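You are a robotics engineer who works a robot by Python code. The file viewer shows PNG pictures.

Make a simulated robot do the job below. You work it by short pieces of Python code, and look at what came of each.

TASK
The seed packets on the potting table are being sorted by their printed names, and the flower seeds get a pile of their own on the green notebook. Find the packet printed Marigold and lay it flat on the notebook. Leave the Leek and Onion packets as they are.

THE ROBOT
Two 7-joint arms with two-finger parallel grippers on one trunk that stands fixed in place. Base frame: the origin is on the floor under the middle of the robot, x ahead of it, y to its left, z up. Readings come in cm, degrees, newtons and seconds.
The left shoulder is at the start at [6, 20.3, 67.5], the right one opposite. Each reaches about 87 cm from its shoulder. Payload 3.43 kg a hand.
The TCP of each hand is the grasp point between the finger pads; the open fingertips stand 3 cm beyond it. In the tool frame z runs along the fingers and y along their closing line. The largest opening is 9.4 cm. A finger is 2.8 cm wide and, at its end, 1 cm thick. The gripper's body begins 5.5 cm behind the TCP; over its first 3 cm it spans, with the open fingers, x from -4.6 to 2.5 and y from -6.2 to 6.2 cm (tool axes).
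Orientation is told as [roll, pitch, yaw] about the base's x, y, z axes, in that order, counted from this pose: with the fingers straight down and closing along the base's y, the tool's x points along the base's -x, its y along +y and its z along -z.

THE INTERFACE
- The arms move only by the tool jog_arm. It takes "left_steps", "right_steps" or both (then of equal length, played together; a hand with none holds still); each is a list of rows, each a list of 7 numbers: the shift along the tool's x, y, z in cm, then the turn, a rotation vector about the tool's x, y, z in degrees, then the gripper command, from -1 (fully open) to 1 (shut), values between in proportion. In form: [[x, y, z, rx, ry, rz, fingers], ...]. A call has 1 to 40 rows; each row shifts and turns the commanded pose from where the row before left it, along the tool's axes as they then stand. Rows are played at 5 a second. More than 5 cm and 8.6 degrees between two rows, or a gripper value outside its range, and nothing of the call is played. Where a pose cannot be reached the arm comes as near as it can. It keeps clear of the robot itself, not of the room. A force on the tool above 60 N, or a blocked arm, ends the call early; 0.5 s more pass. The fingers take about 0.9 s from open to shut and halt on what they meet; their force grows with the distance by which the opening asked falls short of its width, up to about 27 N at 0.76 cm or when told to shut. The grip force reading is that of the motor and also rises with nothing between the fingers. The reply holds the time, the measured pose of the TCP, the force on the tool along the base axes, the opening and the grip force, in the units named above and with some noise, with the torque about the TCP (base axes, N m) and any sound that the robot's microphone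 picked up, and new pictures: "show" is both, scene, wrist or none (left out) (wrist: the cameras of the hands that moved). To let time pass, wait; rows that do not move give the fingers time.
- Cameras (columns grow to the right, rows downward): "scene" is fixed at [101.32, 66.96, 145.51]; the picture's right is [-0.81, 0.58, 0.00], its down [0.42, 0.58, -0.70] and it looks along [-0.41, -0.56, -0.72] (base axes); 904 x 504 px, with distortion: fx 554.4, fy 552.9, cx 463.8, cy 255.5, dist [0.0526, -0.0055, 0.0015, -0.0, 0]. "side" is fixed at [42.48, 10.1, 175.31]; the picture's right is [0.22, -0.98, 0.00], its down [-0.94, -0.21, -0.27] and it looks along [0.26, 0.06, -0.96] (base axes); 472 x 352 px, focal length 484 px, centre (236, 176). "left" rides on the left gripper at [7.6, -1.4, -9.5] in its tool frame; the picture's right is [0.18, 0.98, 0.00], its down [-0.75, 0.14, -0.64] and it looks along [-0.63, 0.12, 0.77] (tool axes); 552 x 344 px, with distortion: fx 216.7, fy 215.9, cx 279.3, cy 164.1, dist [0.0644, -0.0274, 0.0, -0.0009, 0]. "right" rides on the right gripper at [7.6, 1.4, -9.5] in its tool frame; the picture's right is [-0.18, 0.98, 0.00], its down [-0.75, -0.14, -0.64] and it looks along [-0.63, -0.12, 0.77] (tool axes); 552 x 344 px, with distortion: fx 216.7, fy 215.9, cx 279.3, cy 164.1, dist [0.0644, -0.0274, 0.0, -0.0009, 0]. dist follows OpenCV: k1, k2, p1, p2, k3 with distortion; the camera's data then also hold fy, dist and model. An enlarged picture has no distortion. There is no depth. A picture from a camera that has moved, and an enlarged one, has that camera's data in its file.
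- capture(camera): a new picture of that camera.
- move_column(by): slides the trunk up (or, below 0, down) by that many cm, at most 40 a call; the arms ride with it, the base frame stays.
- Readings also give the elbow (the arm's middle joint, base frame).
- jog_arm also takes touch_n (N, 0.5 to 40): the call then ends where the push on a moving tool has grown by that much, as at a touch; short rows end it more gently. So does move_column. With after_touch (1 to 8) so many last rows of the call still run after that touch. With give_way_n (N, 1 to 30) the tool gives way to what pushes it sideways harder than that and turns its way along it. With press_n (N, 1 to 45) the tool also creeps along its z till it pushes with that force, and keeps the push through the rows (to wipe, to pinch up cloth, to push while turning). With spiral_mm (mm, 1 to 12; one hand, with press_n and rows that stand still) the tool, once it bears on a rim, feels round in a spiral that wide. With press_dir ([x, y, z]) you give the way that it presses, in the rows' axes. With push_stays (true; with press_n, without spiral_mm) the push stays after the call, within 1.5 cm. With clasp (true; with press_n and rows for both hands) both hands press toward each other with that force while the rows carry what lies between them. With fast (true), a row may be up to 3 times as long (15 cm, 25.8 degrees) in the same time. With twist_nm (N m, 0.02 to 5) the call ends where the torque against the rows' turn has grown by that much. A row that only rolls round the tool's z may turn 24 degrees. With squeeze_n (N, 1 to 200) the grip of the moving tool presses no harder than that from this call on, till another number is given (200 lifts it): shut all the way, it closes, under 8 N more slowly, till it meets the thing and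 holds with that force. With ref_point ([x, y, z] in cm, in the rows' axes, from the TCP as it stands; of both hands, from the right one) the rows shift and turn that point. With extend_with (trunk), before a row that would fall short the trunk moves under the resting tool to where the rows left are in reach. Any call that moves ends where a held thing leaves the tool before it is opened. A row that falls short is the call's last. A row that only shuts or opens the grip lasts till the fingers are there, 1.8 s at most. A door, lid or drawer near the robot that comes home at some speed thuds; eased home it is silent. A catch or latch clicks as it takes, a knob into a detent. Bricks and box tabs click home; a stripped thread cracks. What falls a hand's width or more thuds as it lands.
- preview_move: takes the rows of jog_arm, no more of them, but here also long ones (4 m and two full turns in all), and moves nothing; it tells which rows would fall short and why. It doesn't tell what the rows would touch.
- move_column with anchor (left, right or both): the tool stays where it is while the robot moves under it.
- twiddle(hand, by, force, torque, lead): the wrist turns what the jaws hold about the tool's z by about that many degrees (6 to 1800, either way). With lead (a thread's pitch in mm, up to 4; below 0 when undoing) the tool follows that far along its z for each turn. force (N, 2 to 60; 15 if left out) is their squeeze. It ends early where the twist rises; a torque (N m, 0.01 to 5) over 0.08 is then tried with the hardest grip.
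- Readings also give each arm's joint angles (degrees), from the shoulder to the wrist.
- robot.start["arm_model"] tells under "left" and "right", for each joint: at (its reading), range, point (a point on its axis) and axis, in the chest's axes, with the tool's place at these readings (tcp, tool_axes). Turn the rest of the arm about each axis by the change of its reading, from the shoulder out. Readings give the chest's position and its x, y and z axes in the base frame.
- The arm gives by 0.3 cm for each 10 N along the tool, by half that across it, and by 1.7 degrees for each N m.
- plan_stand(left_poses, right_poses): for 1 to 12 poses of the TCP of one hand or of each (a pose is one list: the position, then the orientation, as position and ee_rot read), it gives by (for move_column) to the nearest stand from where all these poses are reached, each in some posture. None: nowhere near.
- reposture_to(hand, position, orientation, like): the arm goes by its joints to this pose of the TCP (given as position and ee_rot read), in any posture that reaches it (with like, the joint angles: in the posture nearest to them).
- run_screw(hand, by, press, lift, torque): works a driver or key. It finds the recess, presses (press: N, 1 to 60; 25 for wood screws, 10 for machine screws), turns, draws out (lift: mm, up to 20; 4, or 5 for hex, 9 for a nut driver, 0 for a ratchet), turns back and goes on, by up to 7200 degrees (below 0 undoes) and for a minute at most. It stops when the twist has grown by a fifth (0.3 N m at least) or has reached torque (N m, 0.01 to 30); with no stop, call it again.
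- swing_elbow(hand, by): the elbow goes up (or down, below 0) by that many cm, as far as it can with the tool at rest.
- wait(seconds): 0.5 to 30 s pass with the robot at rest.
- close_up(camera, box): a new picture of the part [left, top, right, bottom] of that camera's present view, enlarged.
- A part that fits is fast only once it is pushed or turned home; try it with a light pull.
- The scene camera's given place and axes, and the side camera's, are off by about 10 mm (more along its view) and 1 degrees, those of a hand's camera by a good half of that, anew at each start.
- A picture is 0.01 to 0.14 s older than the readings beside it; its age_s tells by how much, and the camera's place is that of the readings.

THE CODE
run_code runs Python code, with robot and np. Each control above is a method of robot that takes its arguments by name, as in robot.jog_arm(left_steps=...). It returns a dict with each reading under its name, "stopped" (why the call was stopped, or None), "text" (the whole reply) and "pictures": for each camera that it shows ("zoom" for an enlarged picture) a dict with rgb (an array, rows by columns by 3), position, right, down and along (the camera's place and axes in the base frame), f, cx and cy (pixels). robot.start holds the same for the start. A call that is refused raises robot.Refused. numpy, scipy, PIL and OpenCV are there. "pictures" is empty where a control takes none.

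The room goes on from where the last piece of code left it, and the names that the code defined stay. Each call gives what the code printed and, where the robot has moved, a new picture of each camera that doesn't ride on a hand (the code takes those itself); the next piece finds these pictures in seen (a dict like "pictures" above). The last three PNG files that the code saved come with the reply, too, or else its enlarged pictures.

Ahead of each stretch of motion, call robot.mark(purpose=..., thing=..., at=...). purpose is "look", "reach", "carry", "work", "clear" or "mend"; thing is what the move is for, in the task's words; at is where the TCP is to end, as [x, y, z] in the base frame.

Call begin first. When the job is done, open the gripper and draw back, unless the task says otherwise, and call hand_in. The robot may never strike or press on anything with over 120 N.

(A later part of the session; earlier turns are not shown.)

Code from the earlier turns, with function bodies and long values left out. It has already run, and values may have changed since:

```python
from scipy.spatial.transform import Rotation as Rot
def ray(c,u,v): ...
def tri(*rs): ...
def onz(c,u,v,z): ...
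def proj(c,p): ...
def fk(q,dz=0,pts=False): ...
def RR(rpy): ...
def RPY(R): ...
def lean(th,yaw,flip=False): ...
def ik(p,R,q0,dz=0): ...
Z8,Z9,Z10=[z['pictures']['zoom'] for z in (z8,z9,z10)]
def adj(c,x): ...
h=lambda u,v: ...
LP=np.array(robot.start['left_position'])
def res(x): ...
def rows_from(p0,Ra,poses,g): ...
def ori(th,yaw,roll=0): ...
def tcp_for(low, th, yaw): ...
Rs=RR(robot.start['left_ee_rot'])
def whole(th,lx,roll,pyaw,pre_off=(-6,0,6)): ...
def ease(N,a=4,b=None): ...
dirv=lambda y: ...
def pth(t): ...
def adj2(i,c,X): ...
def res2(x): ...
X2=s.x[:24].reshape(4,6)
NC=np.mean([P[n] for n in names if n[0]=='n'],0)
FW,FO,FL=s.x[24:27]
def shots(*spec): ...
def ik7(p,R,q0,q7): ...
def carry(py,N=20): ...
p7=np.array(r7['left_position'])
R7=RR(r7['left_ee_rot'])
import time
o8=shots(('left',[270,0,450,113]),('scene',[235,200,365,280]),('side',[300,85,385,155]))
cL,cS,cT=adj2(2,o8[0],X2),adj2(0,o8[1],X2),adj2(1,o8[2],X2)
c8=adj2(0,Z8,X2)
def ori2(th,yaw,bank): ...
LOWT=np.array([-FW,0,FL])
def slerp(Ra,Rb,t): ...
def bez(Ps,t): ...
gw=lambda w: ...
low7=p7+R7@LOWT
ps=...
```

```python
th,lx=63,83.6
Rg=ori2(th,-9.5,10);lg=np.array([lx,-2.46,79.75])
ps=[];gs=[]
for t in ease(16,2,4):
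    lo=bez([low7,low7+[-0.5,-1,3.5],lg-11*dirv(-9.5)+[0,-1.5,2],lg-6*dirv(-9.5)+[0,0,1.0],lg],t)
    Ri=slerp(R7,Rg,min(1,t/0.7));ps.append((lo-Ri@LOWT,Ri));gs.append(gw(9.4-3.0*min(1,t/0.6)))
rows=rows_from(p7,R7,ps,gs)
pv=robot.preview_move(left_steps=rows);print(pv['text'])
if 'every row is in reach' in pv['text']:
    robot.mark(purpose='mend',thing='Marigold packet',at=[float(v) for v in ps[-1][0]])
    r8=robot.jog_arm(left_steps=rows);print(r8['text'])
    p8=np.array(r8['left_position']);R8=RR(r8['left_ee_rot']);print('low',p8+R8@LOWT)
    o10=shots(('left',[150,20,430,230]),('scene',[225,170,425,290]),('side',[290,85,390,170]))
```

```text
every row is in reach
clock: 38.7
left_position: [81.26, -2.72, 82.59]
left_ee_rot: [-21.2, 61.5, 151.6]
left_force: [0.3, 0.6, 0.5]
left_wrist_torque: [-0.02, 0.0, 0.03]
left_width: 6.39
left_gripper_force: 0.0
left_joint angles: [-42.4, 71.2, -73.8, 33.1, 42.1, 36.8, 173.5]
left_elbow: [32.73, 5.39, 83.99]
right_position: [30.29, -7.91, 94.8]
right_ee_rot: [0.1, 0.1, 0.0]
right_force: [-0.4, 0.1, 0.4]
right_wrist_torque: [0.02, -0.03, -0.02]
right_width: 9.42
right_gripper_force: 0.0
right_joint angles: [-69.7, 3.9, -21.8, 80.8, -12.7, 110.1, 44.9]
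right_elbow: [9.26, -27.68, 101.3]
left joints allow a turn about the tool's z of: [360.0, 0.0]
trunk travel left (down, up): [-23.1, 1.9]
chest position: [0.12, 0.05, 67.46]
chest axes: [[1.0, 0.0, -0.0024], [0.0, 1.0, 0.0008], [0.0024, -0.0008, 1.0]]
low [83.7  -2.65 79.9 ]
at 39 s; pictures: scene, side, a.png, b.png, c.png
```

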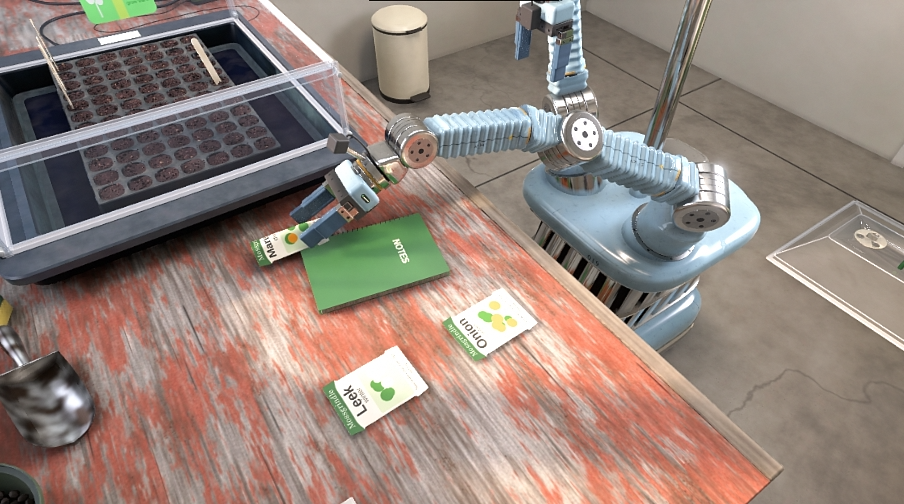

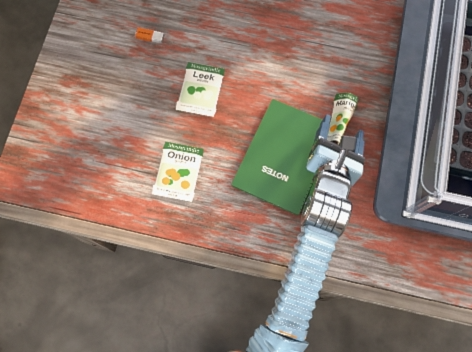

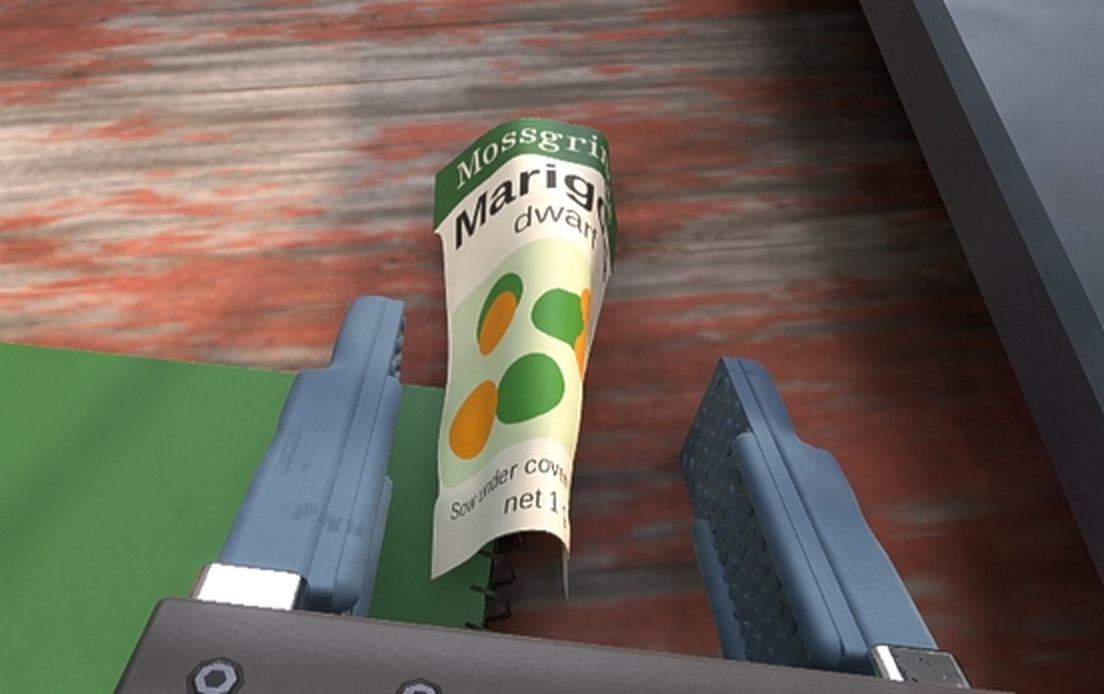

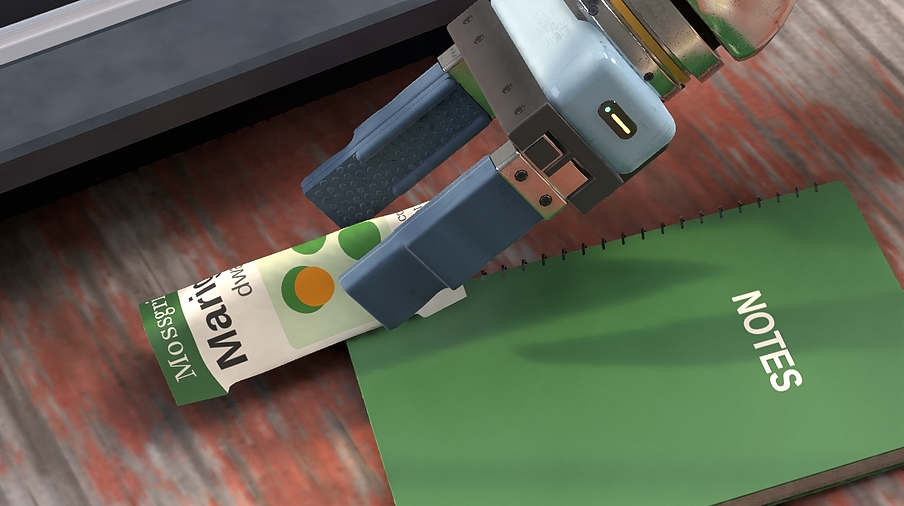

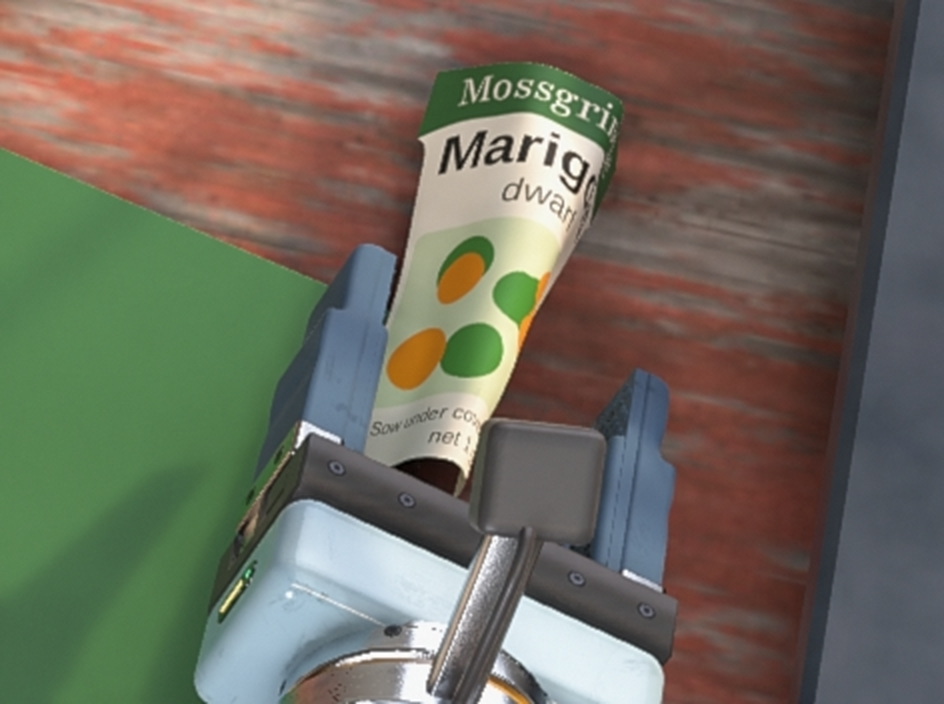

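```python
robot.mark(purpose='mend',thing='Marigold packet',at=[float(v) for v in p8+R8@[0,-0.3,0]])
rows=[[0,-0.1,0,0,0,0,gw(5.3)],[0,-0.1,0,0,0,0,gw(4.3)],[0,-0.1,0,0,0,0,gw(3.6)]]+[[0,0,0,0,0,0,gw(w)] for w in (3.25,2.9,2.55,2.2,2.2)]
r9=robot.jog_arm(left_steps=rows);print(r9['text'])
p9=np.array(r9['left_position']);R9=RR(r9['left_ee_rot']);print('low',p9+R9@LOWT)
o11=shots(('left',[150,20,430,230]),('scene',[225,170,425,290]),('side',[290,85,390,170]))
```

```text
clock: 42.9
left_position: [81.28, -2.29, 82.51]
left_ee_rot: [-21.3, 61.3, 151.6]
left_force: [0.2, 0.0, -0.6]
left_mean force: [-0.05, -0.12, 0.01]
left_wrist_torque: [0.0, -0.01, -0.01]
left_width: 2.21
left_gripper_force: 0.4
left_joint angles: [-42.1, 71.0, -73.5, 33.0, 42.0, 36.9, 173.2]
left_elbow: [32.8, 5.44, 83.96]
right_position: [30.29, -7.91, 94.79]
right_ee_rot: [0.1, 0.1, 0.0]
right_force: [-0.4, 0.7, 0.7]
right_mean force: [0.05, 0.07, -0.04]
right_wrist_torque: [0.02, 0.01, -0.01]
right_width: 9.42
right_gripper_force: 0.1
right_joint angles: [-69.7, 3.9, -21.8, 80.8, -12.7, 110.1, 44.8]
right_elbow: [9.26, -27.68, 101.3]
left joints allow a turn about the tool's z of: [360.0, 0.0]
trunk travel left (down, up): [-23.1, 1.9]
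chest position: [0.13, 0.05, 67.46]
chest axes: [[1.0, 0.0, -0.0025], [0.0, 1.0, 0.0007], [0.0025, -0.0007, 1.0]]
low [83.72 -2.21 79.81]
at 45 s; pictures: scene, side, a.png, b.png, c.png
```

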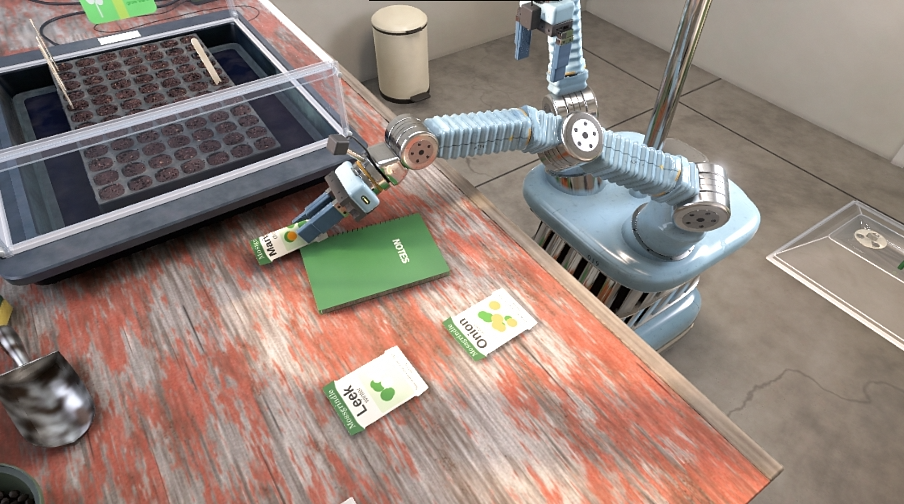

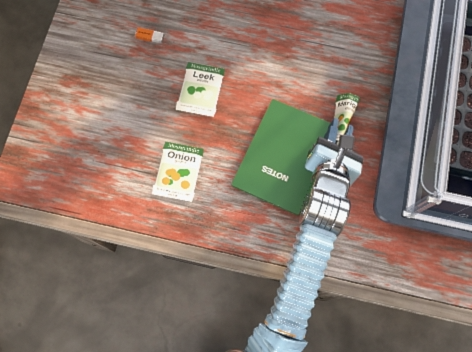

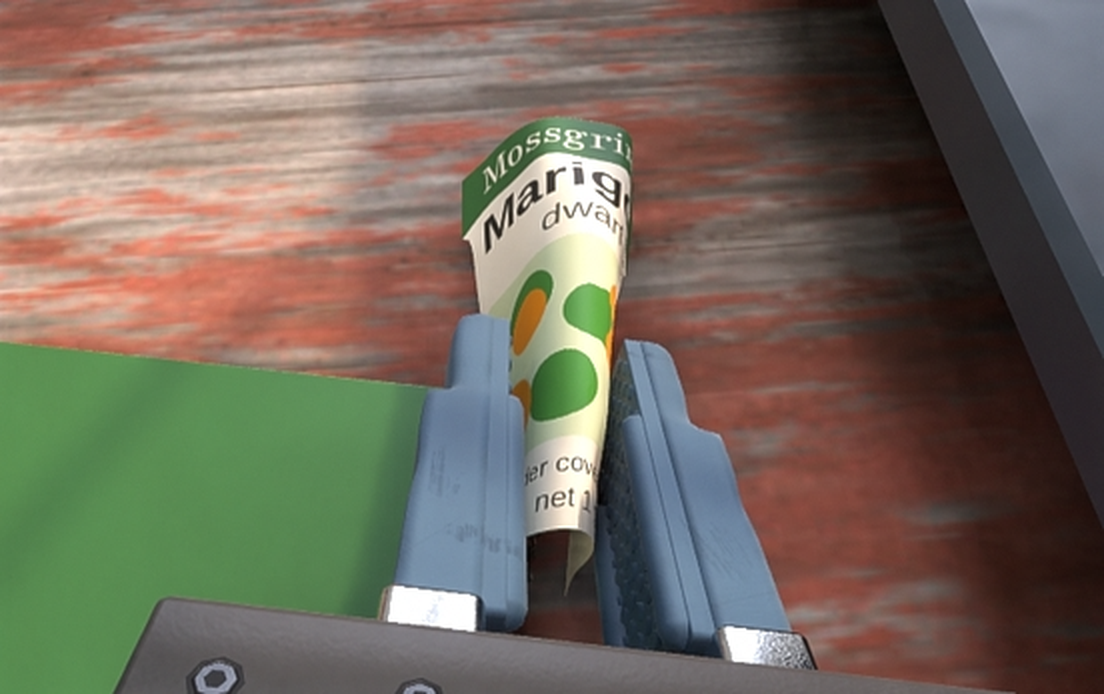

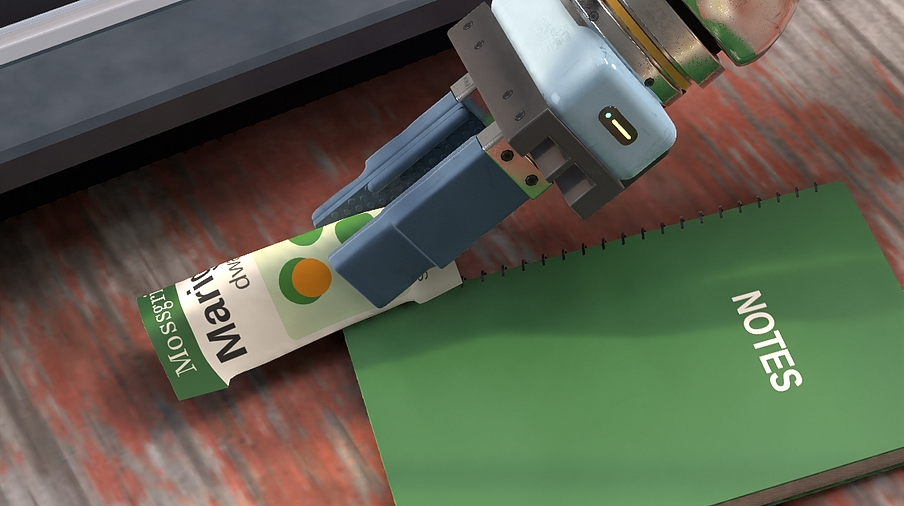

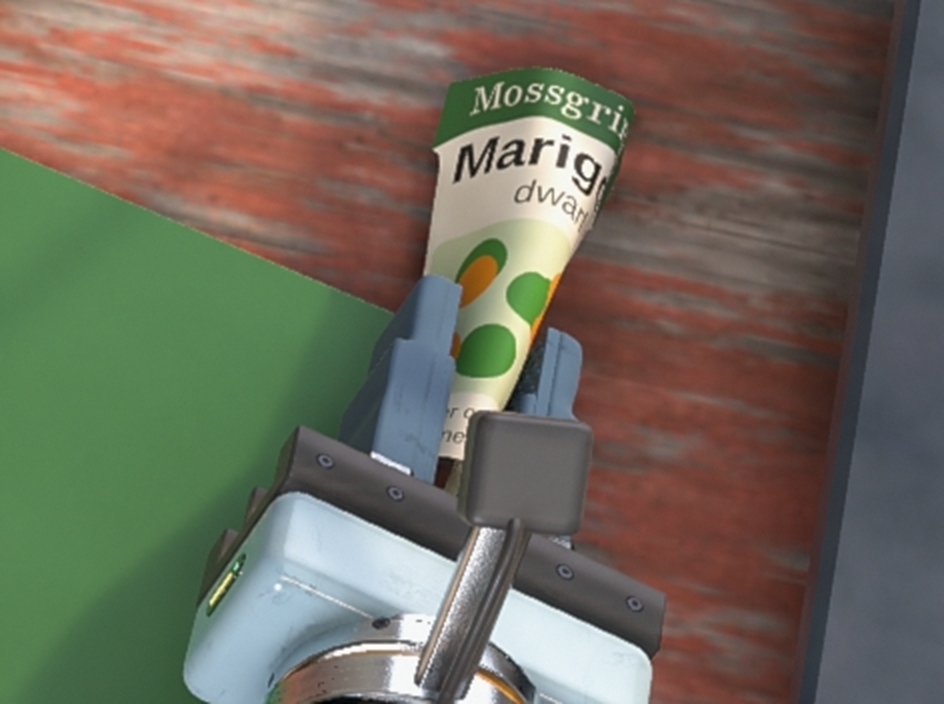

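```python
GH2=gw(1.9)
offs=[[0,0,0],[-0.05,0,0.3],[-0.2,0,0.9],[-0.5,0.05,1.7],[-0.9,0.1,2.5],[-1.3,0.2,3.0]]
rows=rows_from(p9,R9,[(p9+o,R9) for o in offs],GH2)
pv=robot.preview_move(left_steps=rows);print(pv['text'])
if 'every row is in reach' in pv['text']:
    robot.mark(purpose='mend',thing='Marigold packet',at=[float(v) for v in p9+offs[-1]])
    r10=robot.jog_arm(left_steps=rows);print(r10['text'])
    p10=np.array(r10['left_position']);R10=RR(r10['left_ee_rot']);print('low',p10+R10@LOWT)
    o12=shots(('left',[150,20,430,230]),('scene',[225,170,425,290]),('side',[290,85,390,170]))
```

```text
every row is in reach
clock: 47.5
left_position: [80.04, -2.25, 85.49]
left_ee_rot: [-21.2, 61.5, 151.5]
left_force: [0.0, -0.5, 0.5]
left_wrist_torque: [0.0, -0.01, 0.0]
left_width: 1.84
left_gripper_force: 0.6
left_joint angles: [-44.1, 68.8, -75.6, 33.9, 43.1, 39.4, 172.3]
left_elbow: [31.56, 5.47, 85.1]
right_position: [30.28, -7.91, 94.8]
right_ee_rot: [0.0, 0.1, 0.0]
right_force: [0.5, -0.1, -0.3]
right_wrist_torque: [0.04, 0.01, -0.01]
right_width: 9.42
right_gripper_force: 0.2
right_joint angles: [-69.7, 3.9, -21.8, 80.8, -12.7, 110.1, 44.8]
right_elbow: [9.01, -27.24, 101.24]
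left joints allow a turn about the tool's z of: [360.0, 0.0]
trunk travel left (down, up): [-23.1, 1.9]
chest position: [0.11, 0.05, 67.46]
chest axes: [[1.0, 0.0, -0.0023], [0.0, 1.0, 0.0007], [0.0023, -0.0007, 1.0]]
low [82.48 -2.19 82.8 ]
at 48 s; pictures: scene, side, a.png, b.png, c.png
```

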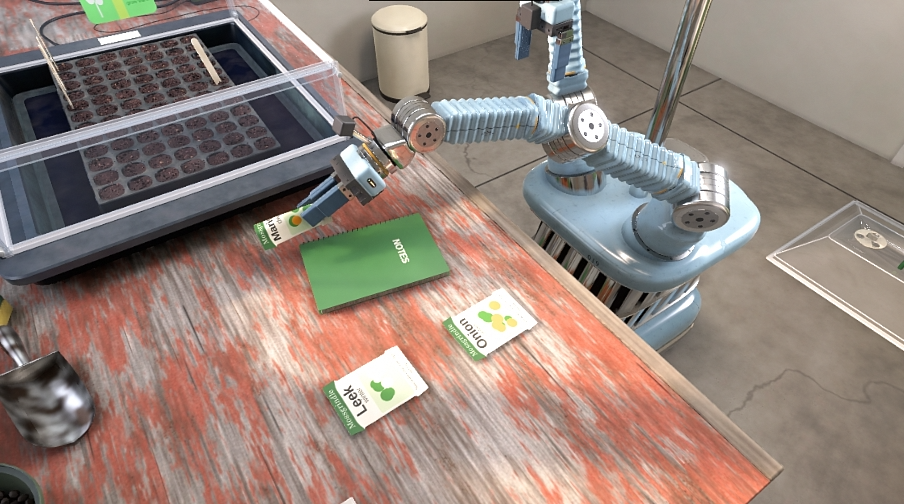

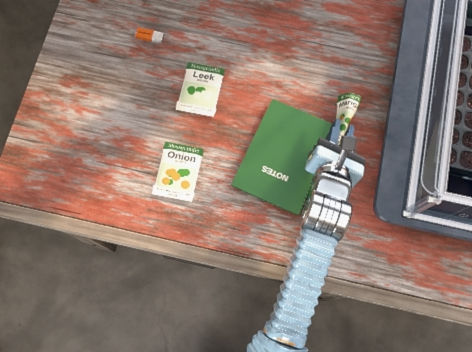

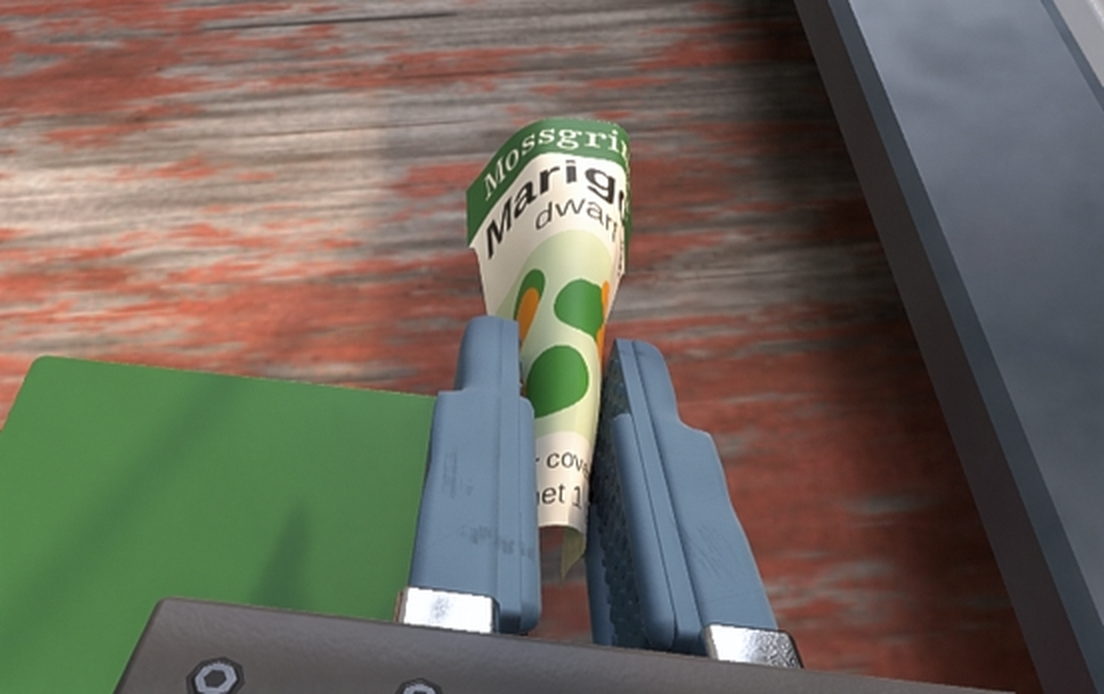

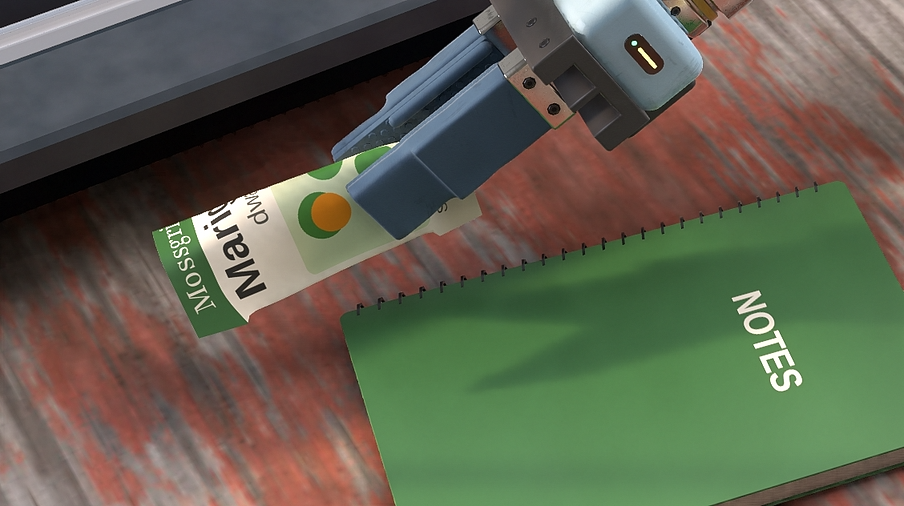

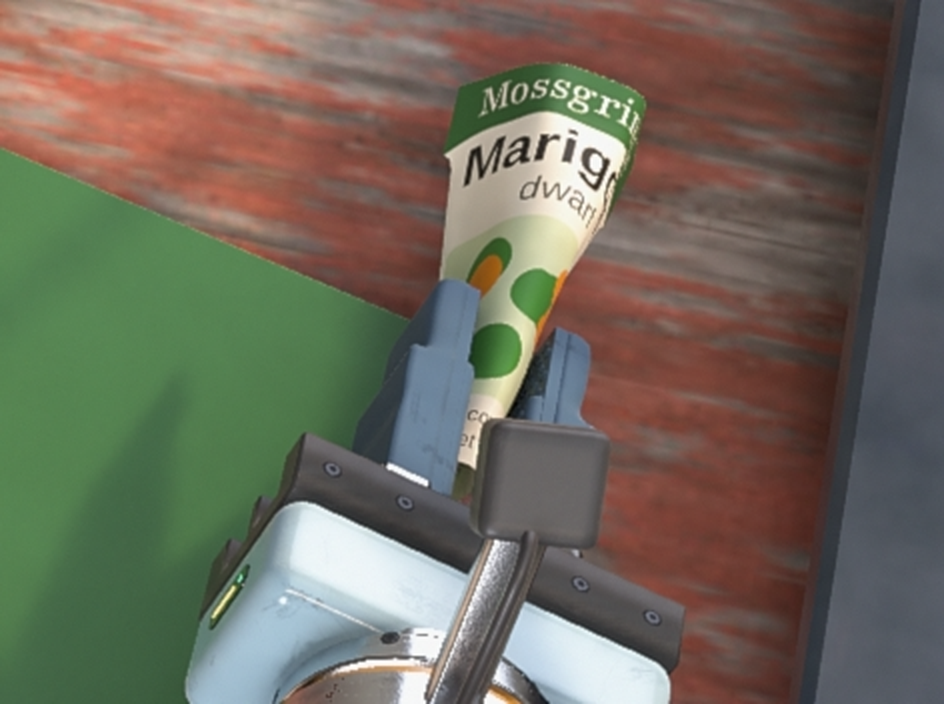

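```python
PY=-14
Rp=ori2(63,PY,-1);lp=np.array([NC[0],NC[1]+0.1,80.5])-3.4*dirv(PY)
low10=p10+R10@LOWT
ps=[]
for t in ease(17,3,6):
    lo=bez([low10,low10+[-3,2,1.0],lp+[0.5,-0.5,3.8],lp+[0,0,1.5],lp],t)
    Ri=slerp(R10,Rp,min(1,t/0.7));ps.append((lo-Ri@LOWT,Ri))
rows=rows_from(p10,R10,ps,GH2)
pv=robot.preview_move(left_steps=rows);print(pv['text'])
if 'every row is in reach' in pv['text']:
    robot.mark(purpose='mend',thing='Marigold packet',at=[float(v) for v in ps[-1][0]])
    r11=robot.jog_arm(left_steps=rows);print(r11['text'])
    p11=np.array(r11['left_position']);R11=RR(r11['left_ee_rot']);print('low',p11+R11@LOWT)
    o13=shots(('left',[150,20,430,230]),('scene',[300,200,460,300]),('side',[230,95,345,215]))
```

```text
every row is in reach
clock: 51.1
left_position: [70.41, 8.58, 83.24]
left_ee_rot: [1.7, 62.8, 167.7]
left_force: [0.4, -0.7, 0.2]
left_wrist_torque: [0.02, 0.02, -0.03]
left_width: 1.84
left_gripper_force: 0.3
left_joint angles: [-55.2, 36.5, -57.2, 85.8, 57.5, 16.7, 128.7]
left_elbow: [20.98, 14.05, 97.84]
right_position: [30.29, -7.86, 94.8]
right_ee_rot: [0.0, 0.1, 0.0]
right_force: [-0.1, 0.6, 0.2]
right_wrist_torque: [0.01, 0.0, 0.01]
right_width: 9.42
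right_gripper_force: 0.0
right_joint angles: [-69.7, 3.9, -21.9, 80.9, -12.7, 110.0, 44.8]
right_elbow: [9.26, -27.39, 101.15]
left joints allow a turn about the tool's z of: [360.0, -50.0]
trunk travel left (down, up): [-23.1, 1.9]
chest position: [0.1, 0.09, 67.52]
chest axes: [[1.0, 0.0, -0.0021], [0.0, 1.0, 0.0002], [0.0021, -0.0002, 1.0]]
low [72.71  7.98 80.49]
at 51 s; pictures: scene, side, a.png, b.png, c.png
```

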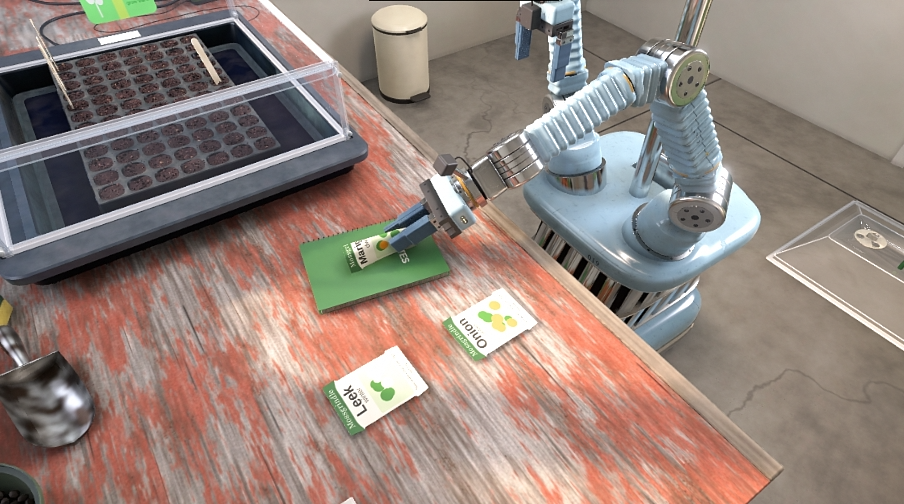

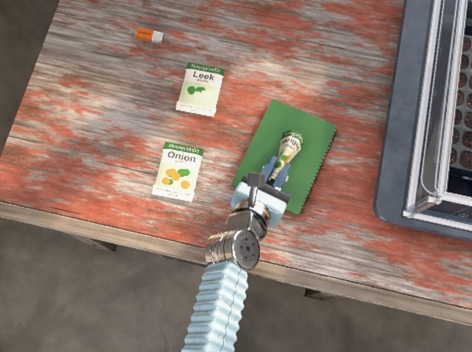

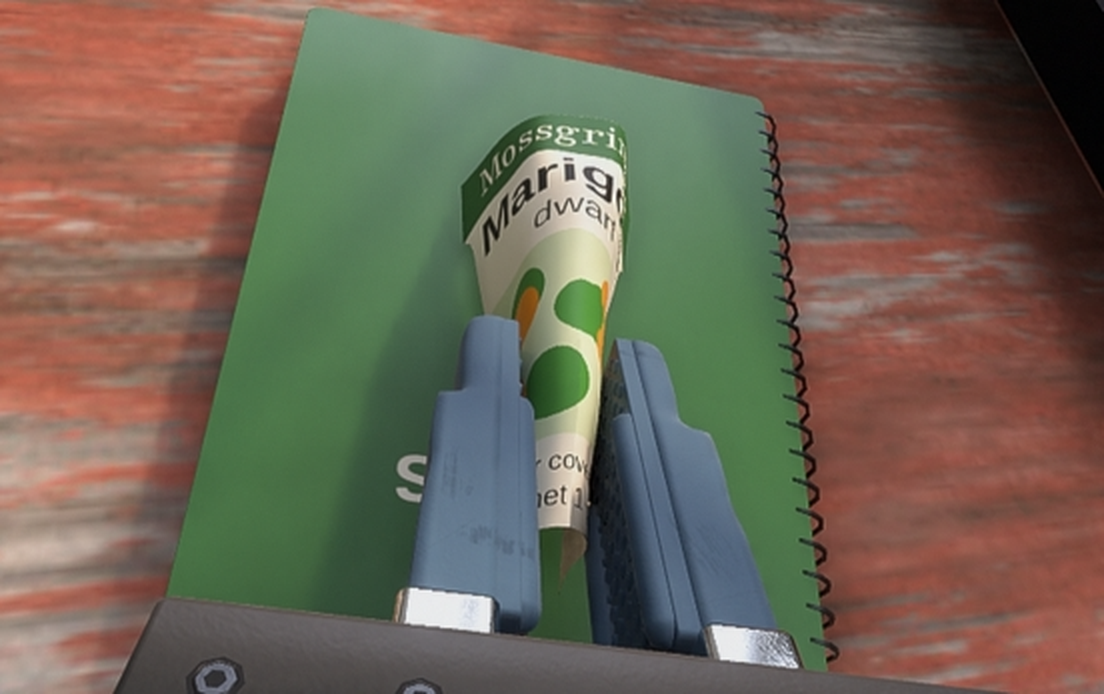

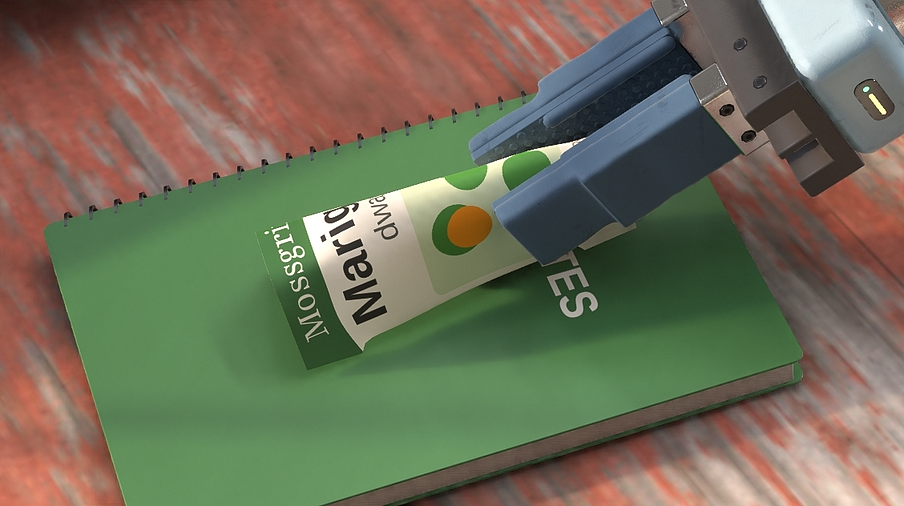

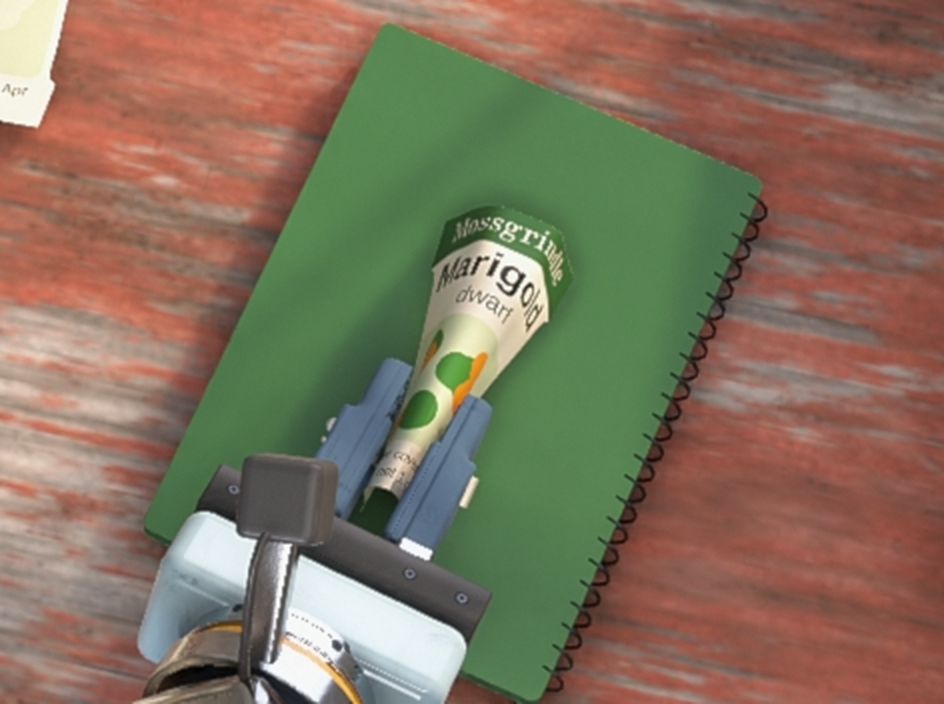

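```python
robot.mark(purpose='mend',thing='Marigold packet',at=[float(v) for v in p11])
r12=robot.jog_arm(left_steps=[[0,0,0,0,0,0,gw(w)] for w in (2.22,2.54,2.86,3.18,3.5,3.85,4.3)]);print(r12['text'])
p12=np.array(r12['left_position']);R12=RR(r12['left_ee_rot']);print('low',p12+R12@LOWT)
o14=shots(('left',[150,20,430,230]),('scene',[300,200,460,300]),('side',[250,115,325,190]))
```

```text
clock: 53.1
left_position: [70.39, 8.49, 83.27]
left_ee_rot: [1.9, 63.0, 168.0]
left_force: [0.2, 0.6, 0.7]
left_mean force: [-0.09, 0.13, -0.35]
left_wrist_torque: [-0.01, -0.04, 0.0]
left_width: 4.25
left_gripper_force: 0.0
left_joint angles: [-55.2, 36.4, -57.1, 86.0, 57.5, 16.6, 128.7]
left_elbow: [21.13, 14.34, 98.13]
right_position: [30.29, -7.87, 94.8]
right_ee_rot: [0.0, 0.1, 0.0]
right_force: [0.5, 0.5, 1.0]
right_mean force: [-0.02, 0.1, 0.03]
right_wrist_torque: [-0.02, -0.01, 0.03]
right_width: 9.42
right_gripper_force: 0.0
right_joint angles: [-69.7, 3.9, -21.9, 80.9, -12.7, 110.0, 44.8]
right_elbow: [9.26, -27.39, 101.15]
left joints allow a turn about the tool's z of: [360.0, -50.0]
trunk travel left (down, up): [-23.1, 1.9]
chest position: [0.1, 0.08, 67.52]
chest axes: [[1.0, 0.0, -0.002], [0.0, 1.0, 0.0003], [0.002, -0.0003, 1.0]]
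low [72.7   7.88 80.53]
at 53 s; pictures: scene, side, a.png, b.png, c.png
```

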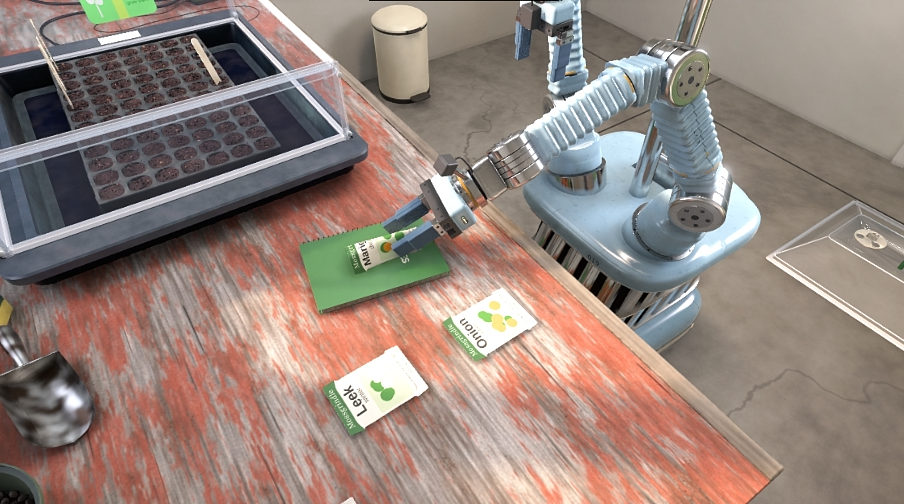

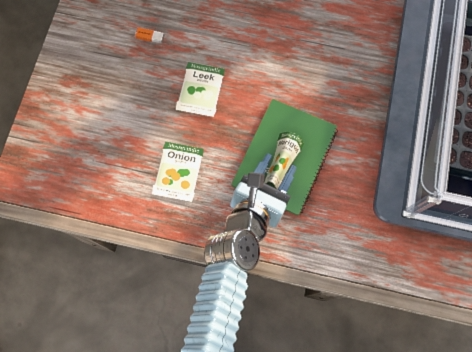

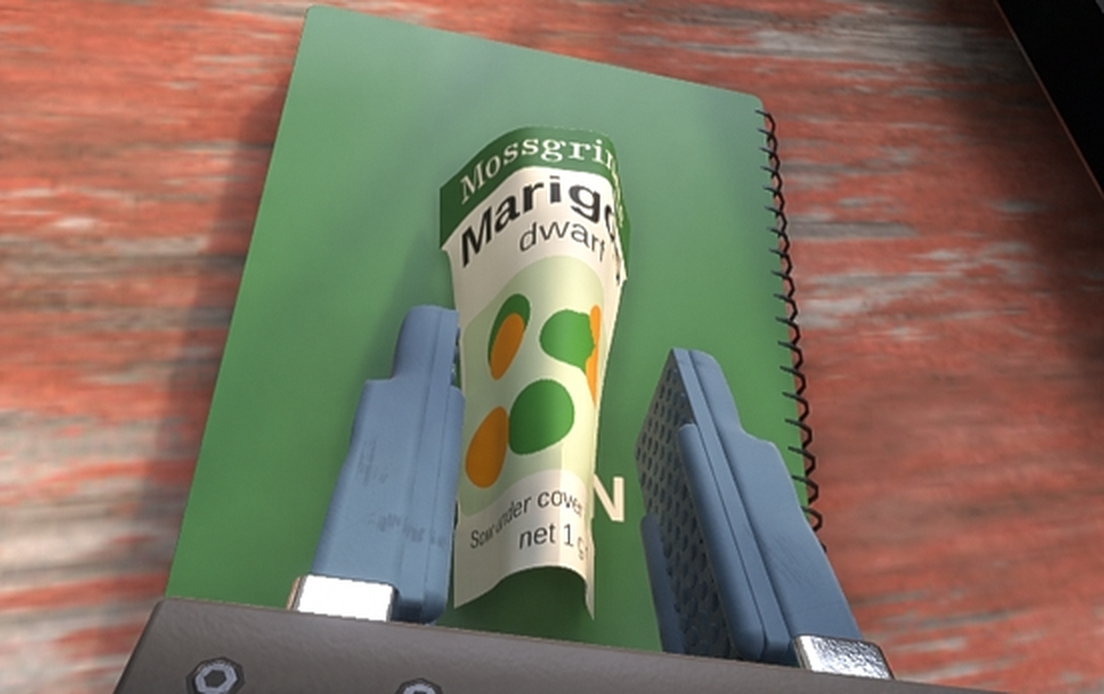

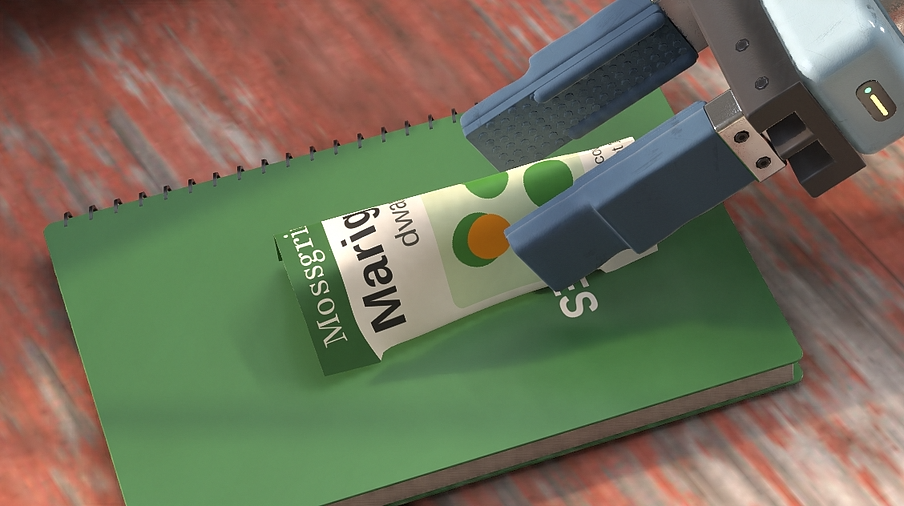

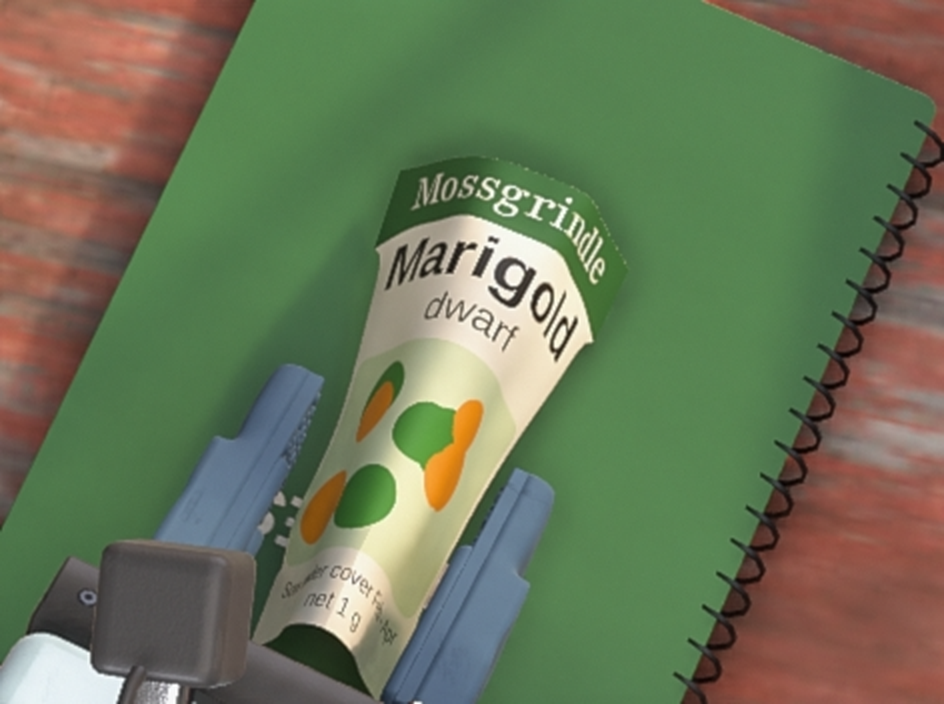

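```python
def meas(o,name,L=None,Sc=None,Si=None):
    rs=[]
    if L: rs.append(ray(adj2(2,o[0],X2),*h(*L)))
    if Sc: rs.append(ray(adj2(0,o[1],X2),*Sc))
    if Si: rs.append(ray(adj2(1,o[2],X2),*h(*Si)))
    p,e=tri(*rs);print(name,p,np.array(e));return p
tl=meas(o14,'TL',(440,188),(324,376),(400,172))
tr=meas(o14,'TR',(630,220),(277,260),(628,266))
bl=meas(o14,'BL',(454,608),None,(252,642))
br=meas(o14,'BR',(594,621),None,(377,697))
cL=adj2(2,o14[0],X2);print(onz(cL,*h(454,608),79.2),onz(cL,*h(594,621),79.2))
rn=meas(o14,'ridge near',(553,567),(633,138),(308,625))
rf=meas(o14,'i dot',(553,180),(337,229),(492,240))
meas(o14,'green',(543,416),(549,180),(366,495))
meas(o14,'finger R up',(673,349),(466,139),(515,469));print(p12+R12@[FW,2.22,FL])
meas(o14,'finger R low',(636,454),(505,177),None);print(p12+R12@[-FW,2.22,FL])
```

```text
TL [80.52  9.2  79.4 ] [0.16 0.04 0.18]
TR [79.47  3.81 79.33] [0.15 0.01 0.15]
BL [69.4  10.15 77.83] [0.11 0.11]
BR [68.42  7.24 79.26] [0.08 0.08]
[69.04 10.38 79.2 ] [68.35  7.26 79.2 ]
ridge near [68.8   8.99 83.  ] [0.04 0.13 0.12]
i dot [78.23  6.93 82.41] [0.25 0.27 0.12]
green [71.89  8.51 82.55] [0.1  0.08 0.1 ]
finger R up [73.15  5.52 82.69] [0.11 0.07 0.09]
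[73.38  5.47 82.98]
finger R low [71.94  5.74 80.36] [0.09 0.09]
[72.18  5.73 80.56]
at 53 s; pictures: none, as the robot has not moved
```

```python
AY=-11.6;ax=dirv(AY);lat=np.array([-ax[1],ax[0],0])
FARC=np.array([80.1,6.5,0])
Rq=ori2(48,-13,0)
top=FARC-2.7*ax+[0,0,82.9]
low12=p12+R12@LOWT
los=[low12+[0,0,0.5],low12+[0,0,1.5],low12+0.2*ax+[0,0,2.6],low12+0.7*ax+[0,0,3.3]]
a0=los[-1]
for t in np.linspace(0,1,9)[1:]: los.append(bez([a0,a0+1.0*ax+[0,0,0.7],top+[0,0,1.5],top],t))
n=len(los)
for i in range(6): los.append(los[-1]+[0,0,-0.3])
ps=[];gs=[]
for i,lo in enumerate(los):
    Ri=slerp(R12,Rq,min(1,(i+1)/10));ps.append((lo-Ri@LOWT,Ri));gs.append(gw(4.3) if i<4 else 1.0)
rows=rows_from(p12,R12,ps,gs)
pv=robot.preview_move(left_steps=rows);print(pv['text'])
def state(r):
    p=np.array(r['left_position']);R=RR(r['left_ee_rot'])
    print('t',r['clock'],'tcp',p,'low',p+R@LOWT,'rot',r['left_ee_rot'],'F',r['left_force'],r.get('left_mean force'),'w',r['left_width'],r['left_gripper_force'],'q',r['left_joint angles'],r['stopped'])
    return p,R
def look(): return shots(('left',[140,50,430,230]),('scene',[300,200,460,300]),('side',[245,115,325,195]))
if 'every row is in reach' in pv['text']:
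    robot.mark(purpose='mend',thing='Marigold packet',at=[float(v) for v in ps[-1][0]])
    r13=robot.jog_arm(left_steps=rows);p13,R13=state(r13)
    o15=look()
```

```text
every row is in reach
t 57.1 tcp [75.84  7.48 84.34] low [77.39  7.1  81.07] rot [0.4, 47.9, 167.2] F [0.1, 0.2, -0.1] None w 0.01 9.1 q [-41.9, 56.0, -68.3, 46.2, 47.3, 53.1, 158.5] None
at 57 s; pictures: scene, side, a.png, b.png, c.png
```

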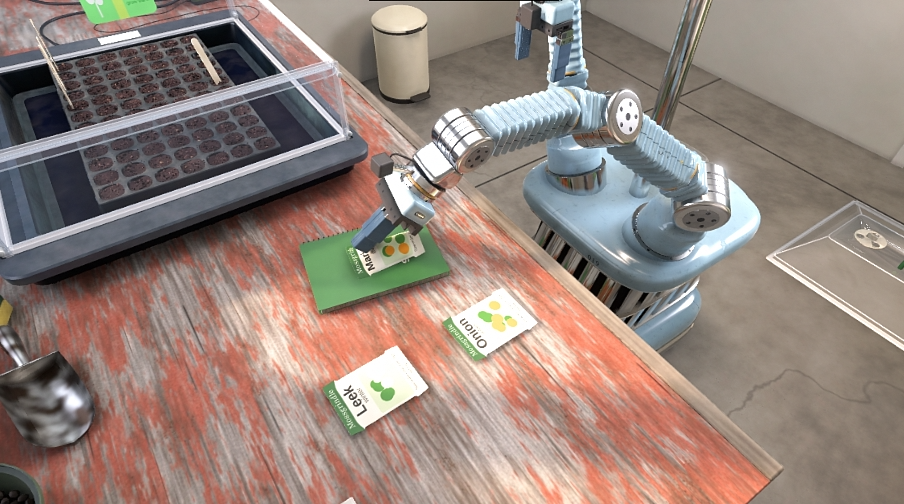

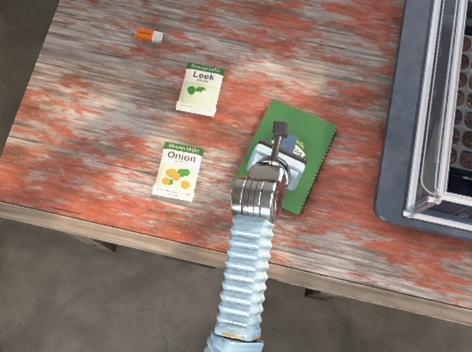

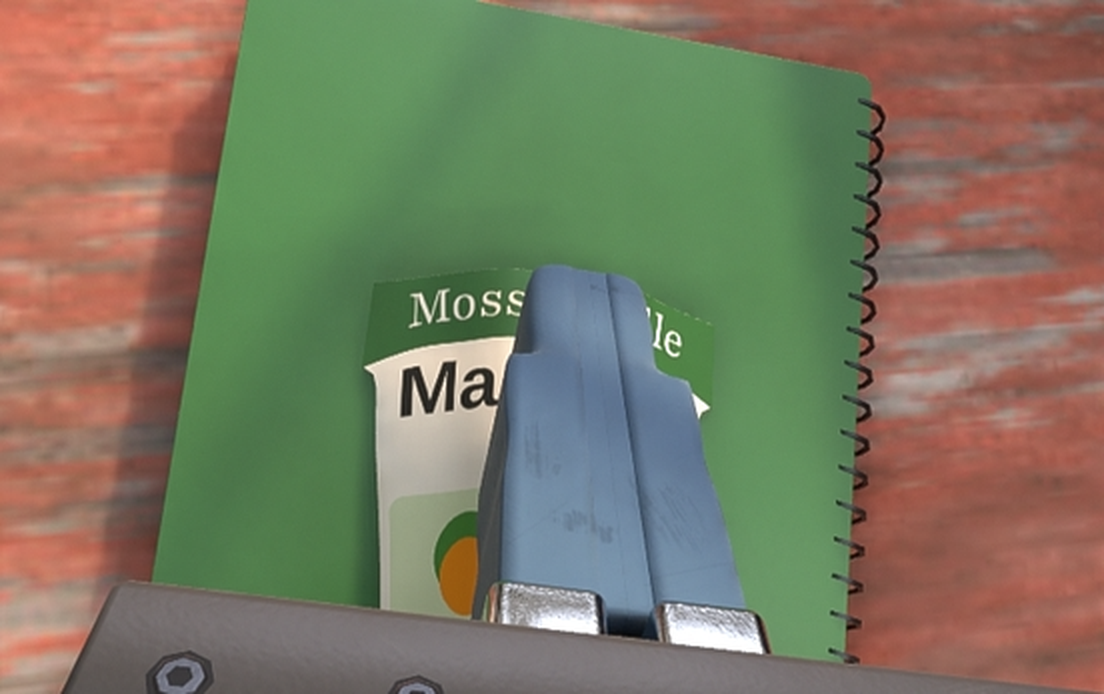

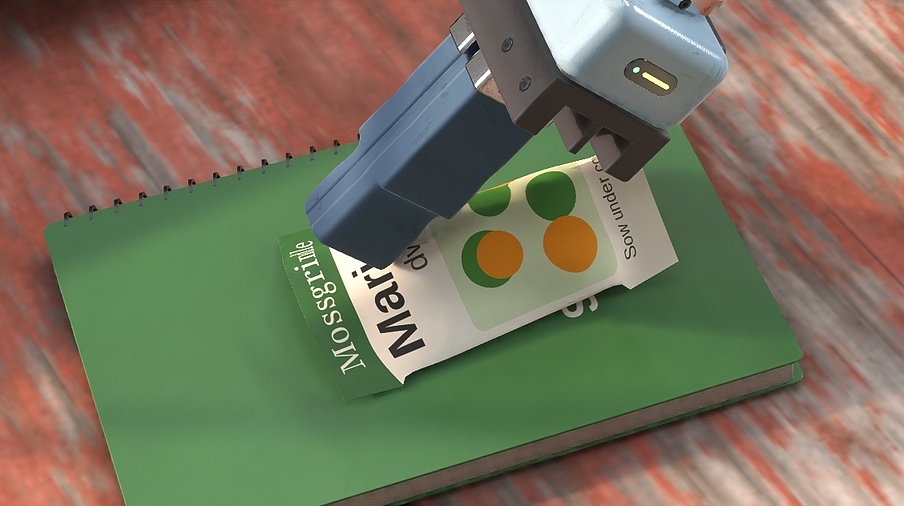

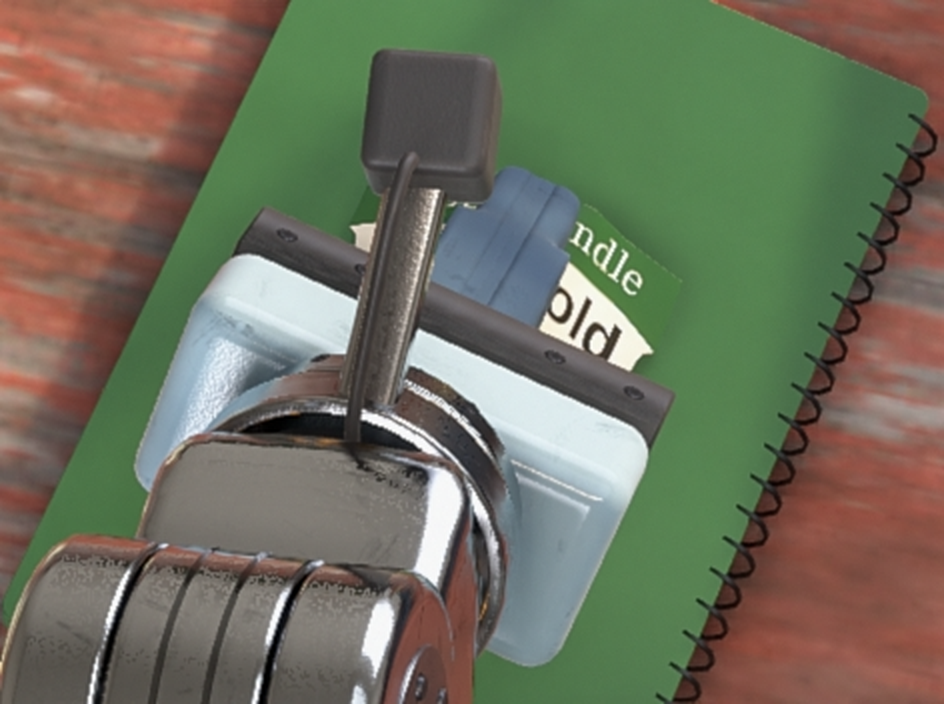

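```python
offs=[np.array([0,0,-0.3]),np.array([0,0,-0.6]),np.array([0,0,-0.9])]
for i in range(9): offs.append(offs[-1]+[0,0,-0.13])
robot.mark(purpose='mend',thing='Marigold packet',at=[float(v) for v in p13+[0,0,-1.6]])
r14=robot.jog_arm(left_steps=rows_from(p13,R13,[(p13+o,R13) for o in offs],1.0),touch_n=4);p14,R14=state(r14)
o16=look()
```

```text
t 60.1 tcp [75.87  7.37 82.63] low [77.42  6.99 79.36] rot [0.4, 48.0, 167.1] F [0.7, -0.1, 1.8] None w 0.01 9.7 q [-43.1, 55.7, -67.3, 50.7, 47.7, 49.7, 156.3] stopped in row 12 (left hand): the force on the tool changed by as much as was asked; the commanded pose now lies on the row's line, as far along as the tool got
at 60 s; pictures: scene, side, a.png, b.png, c.png
```

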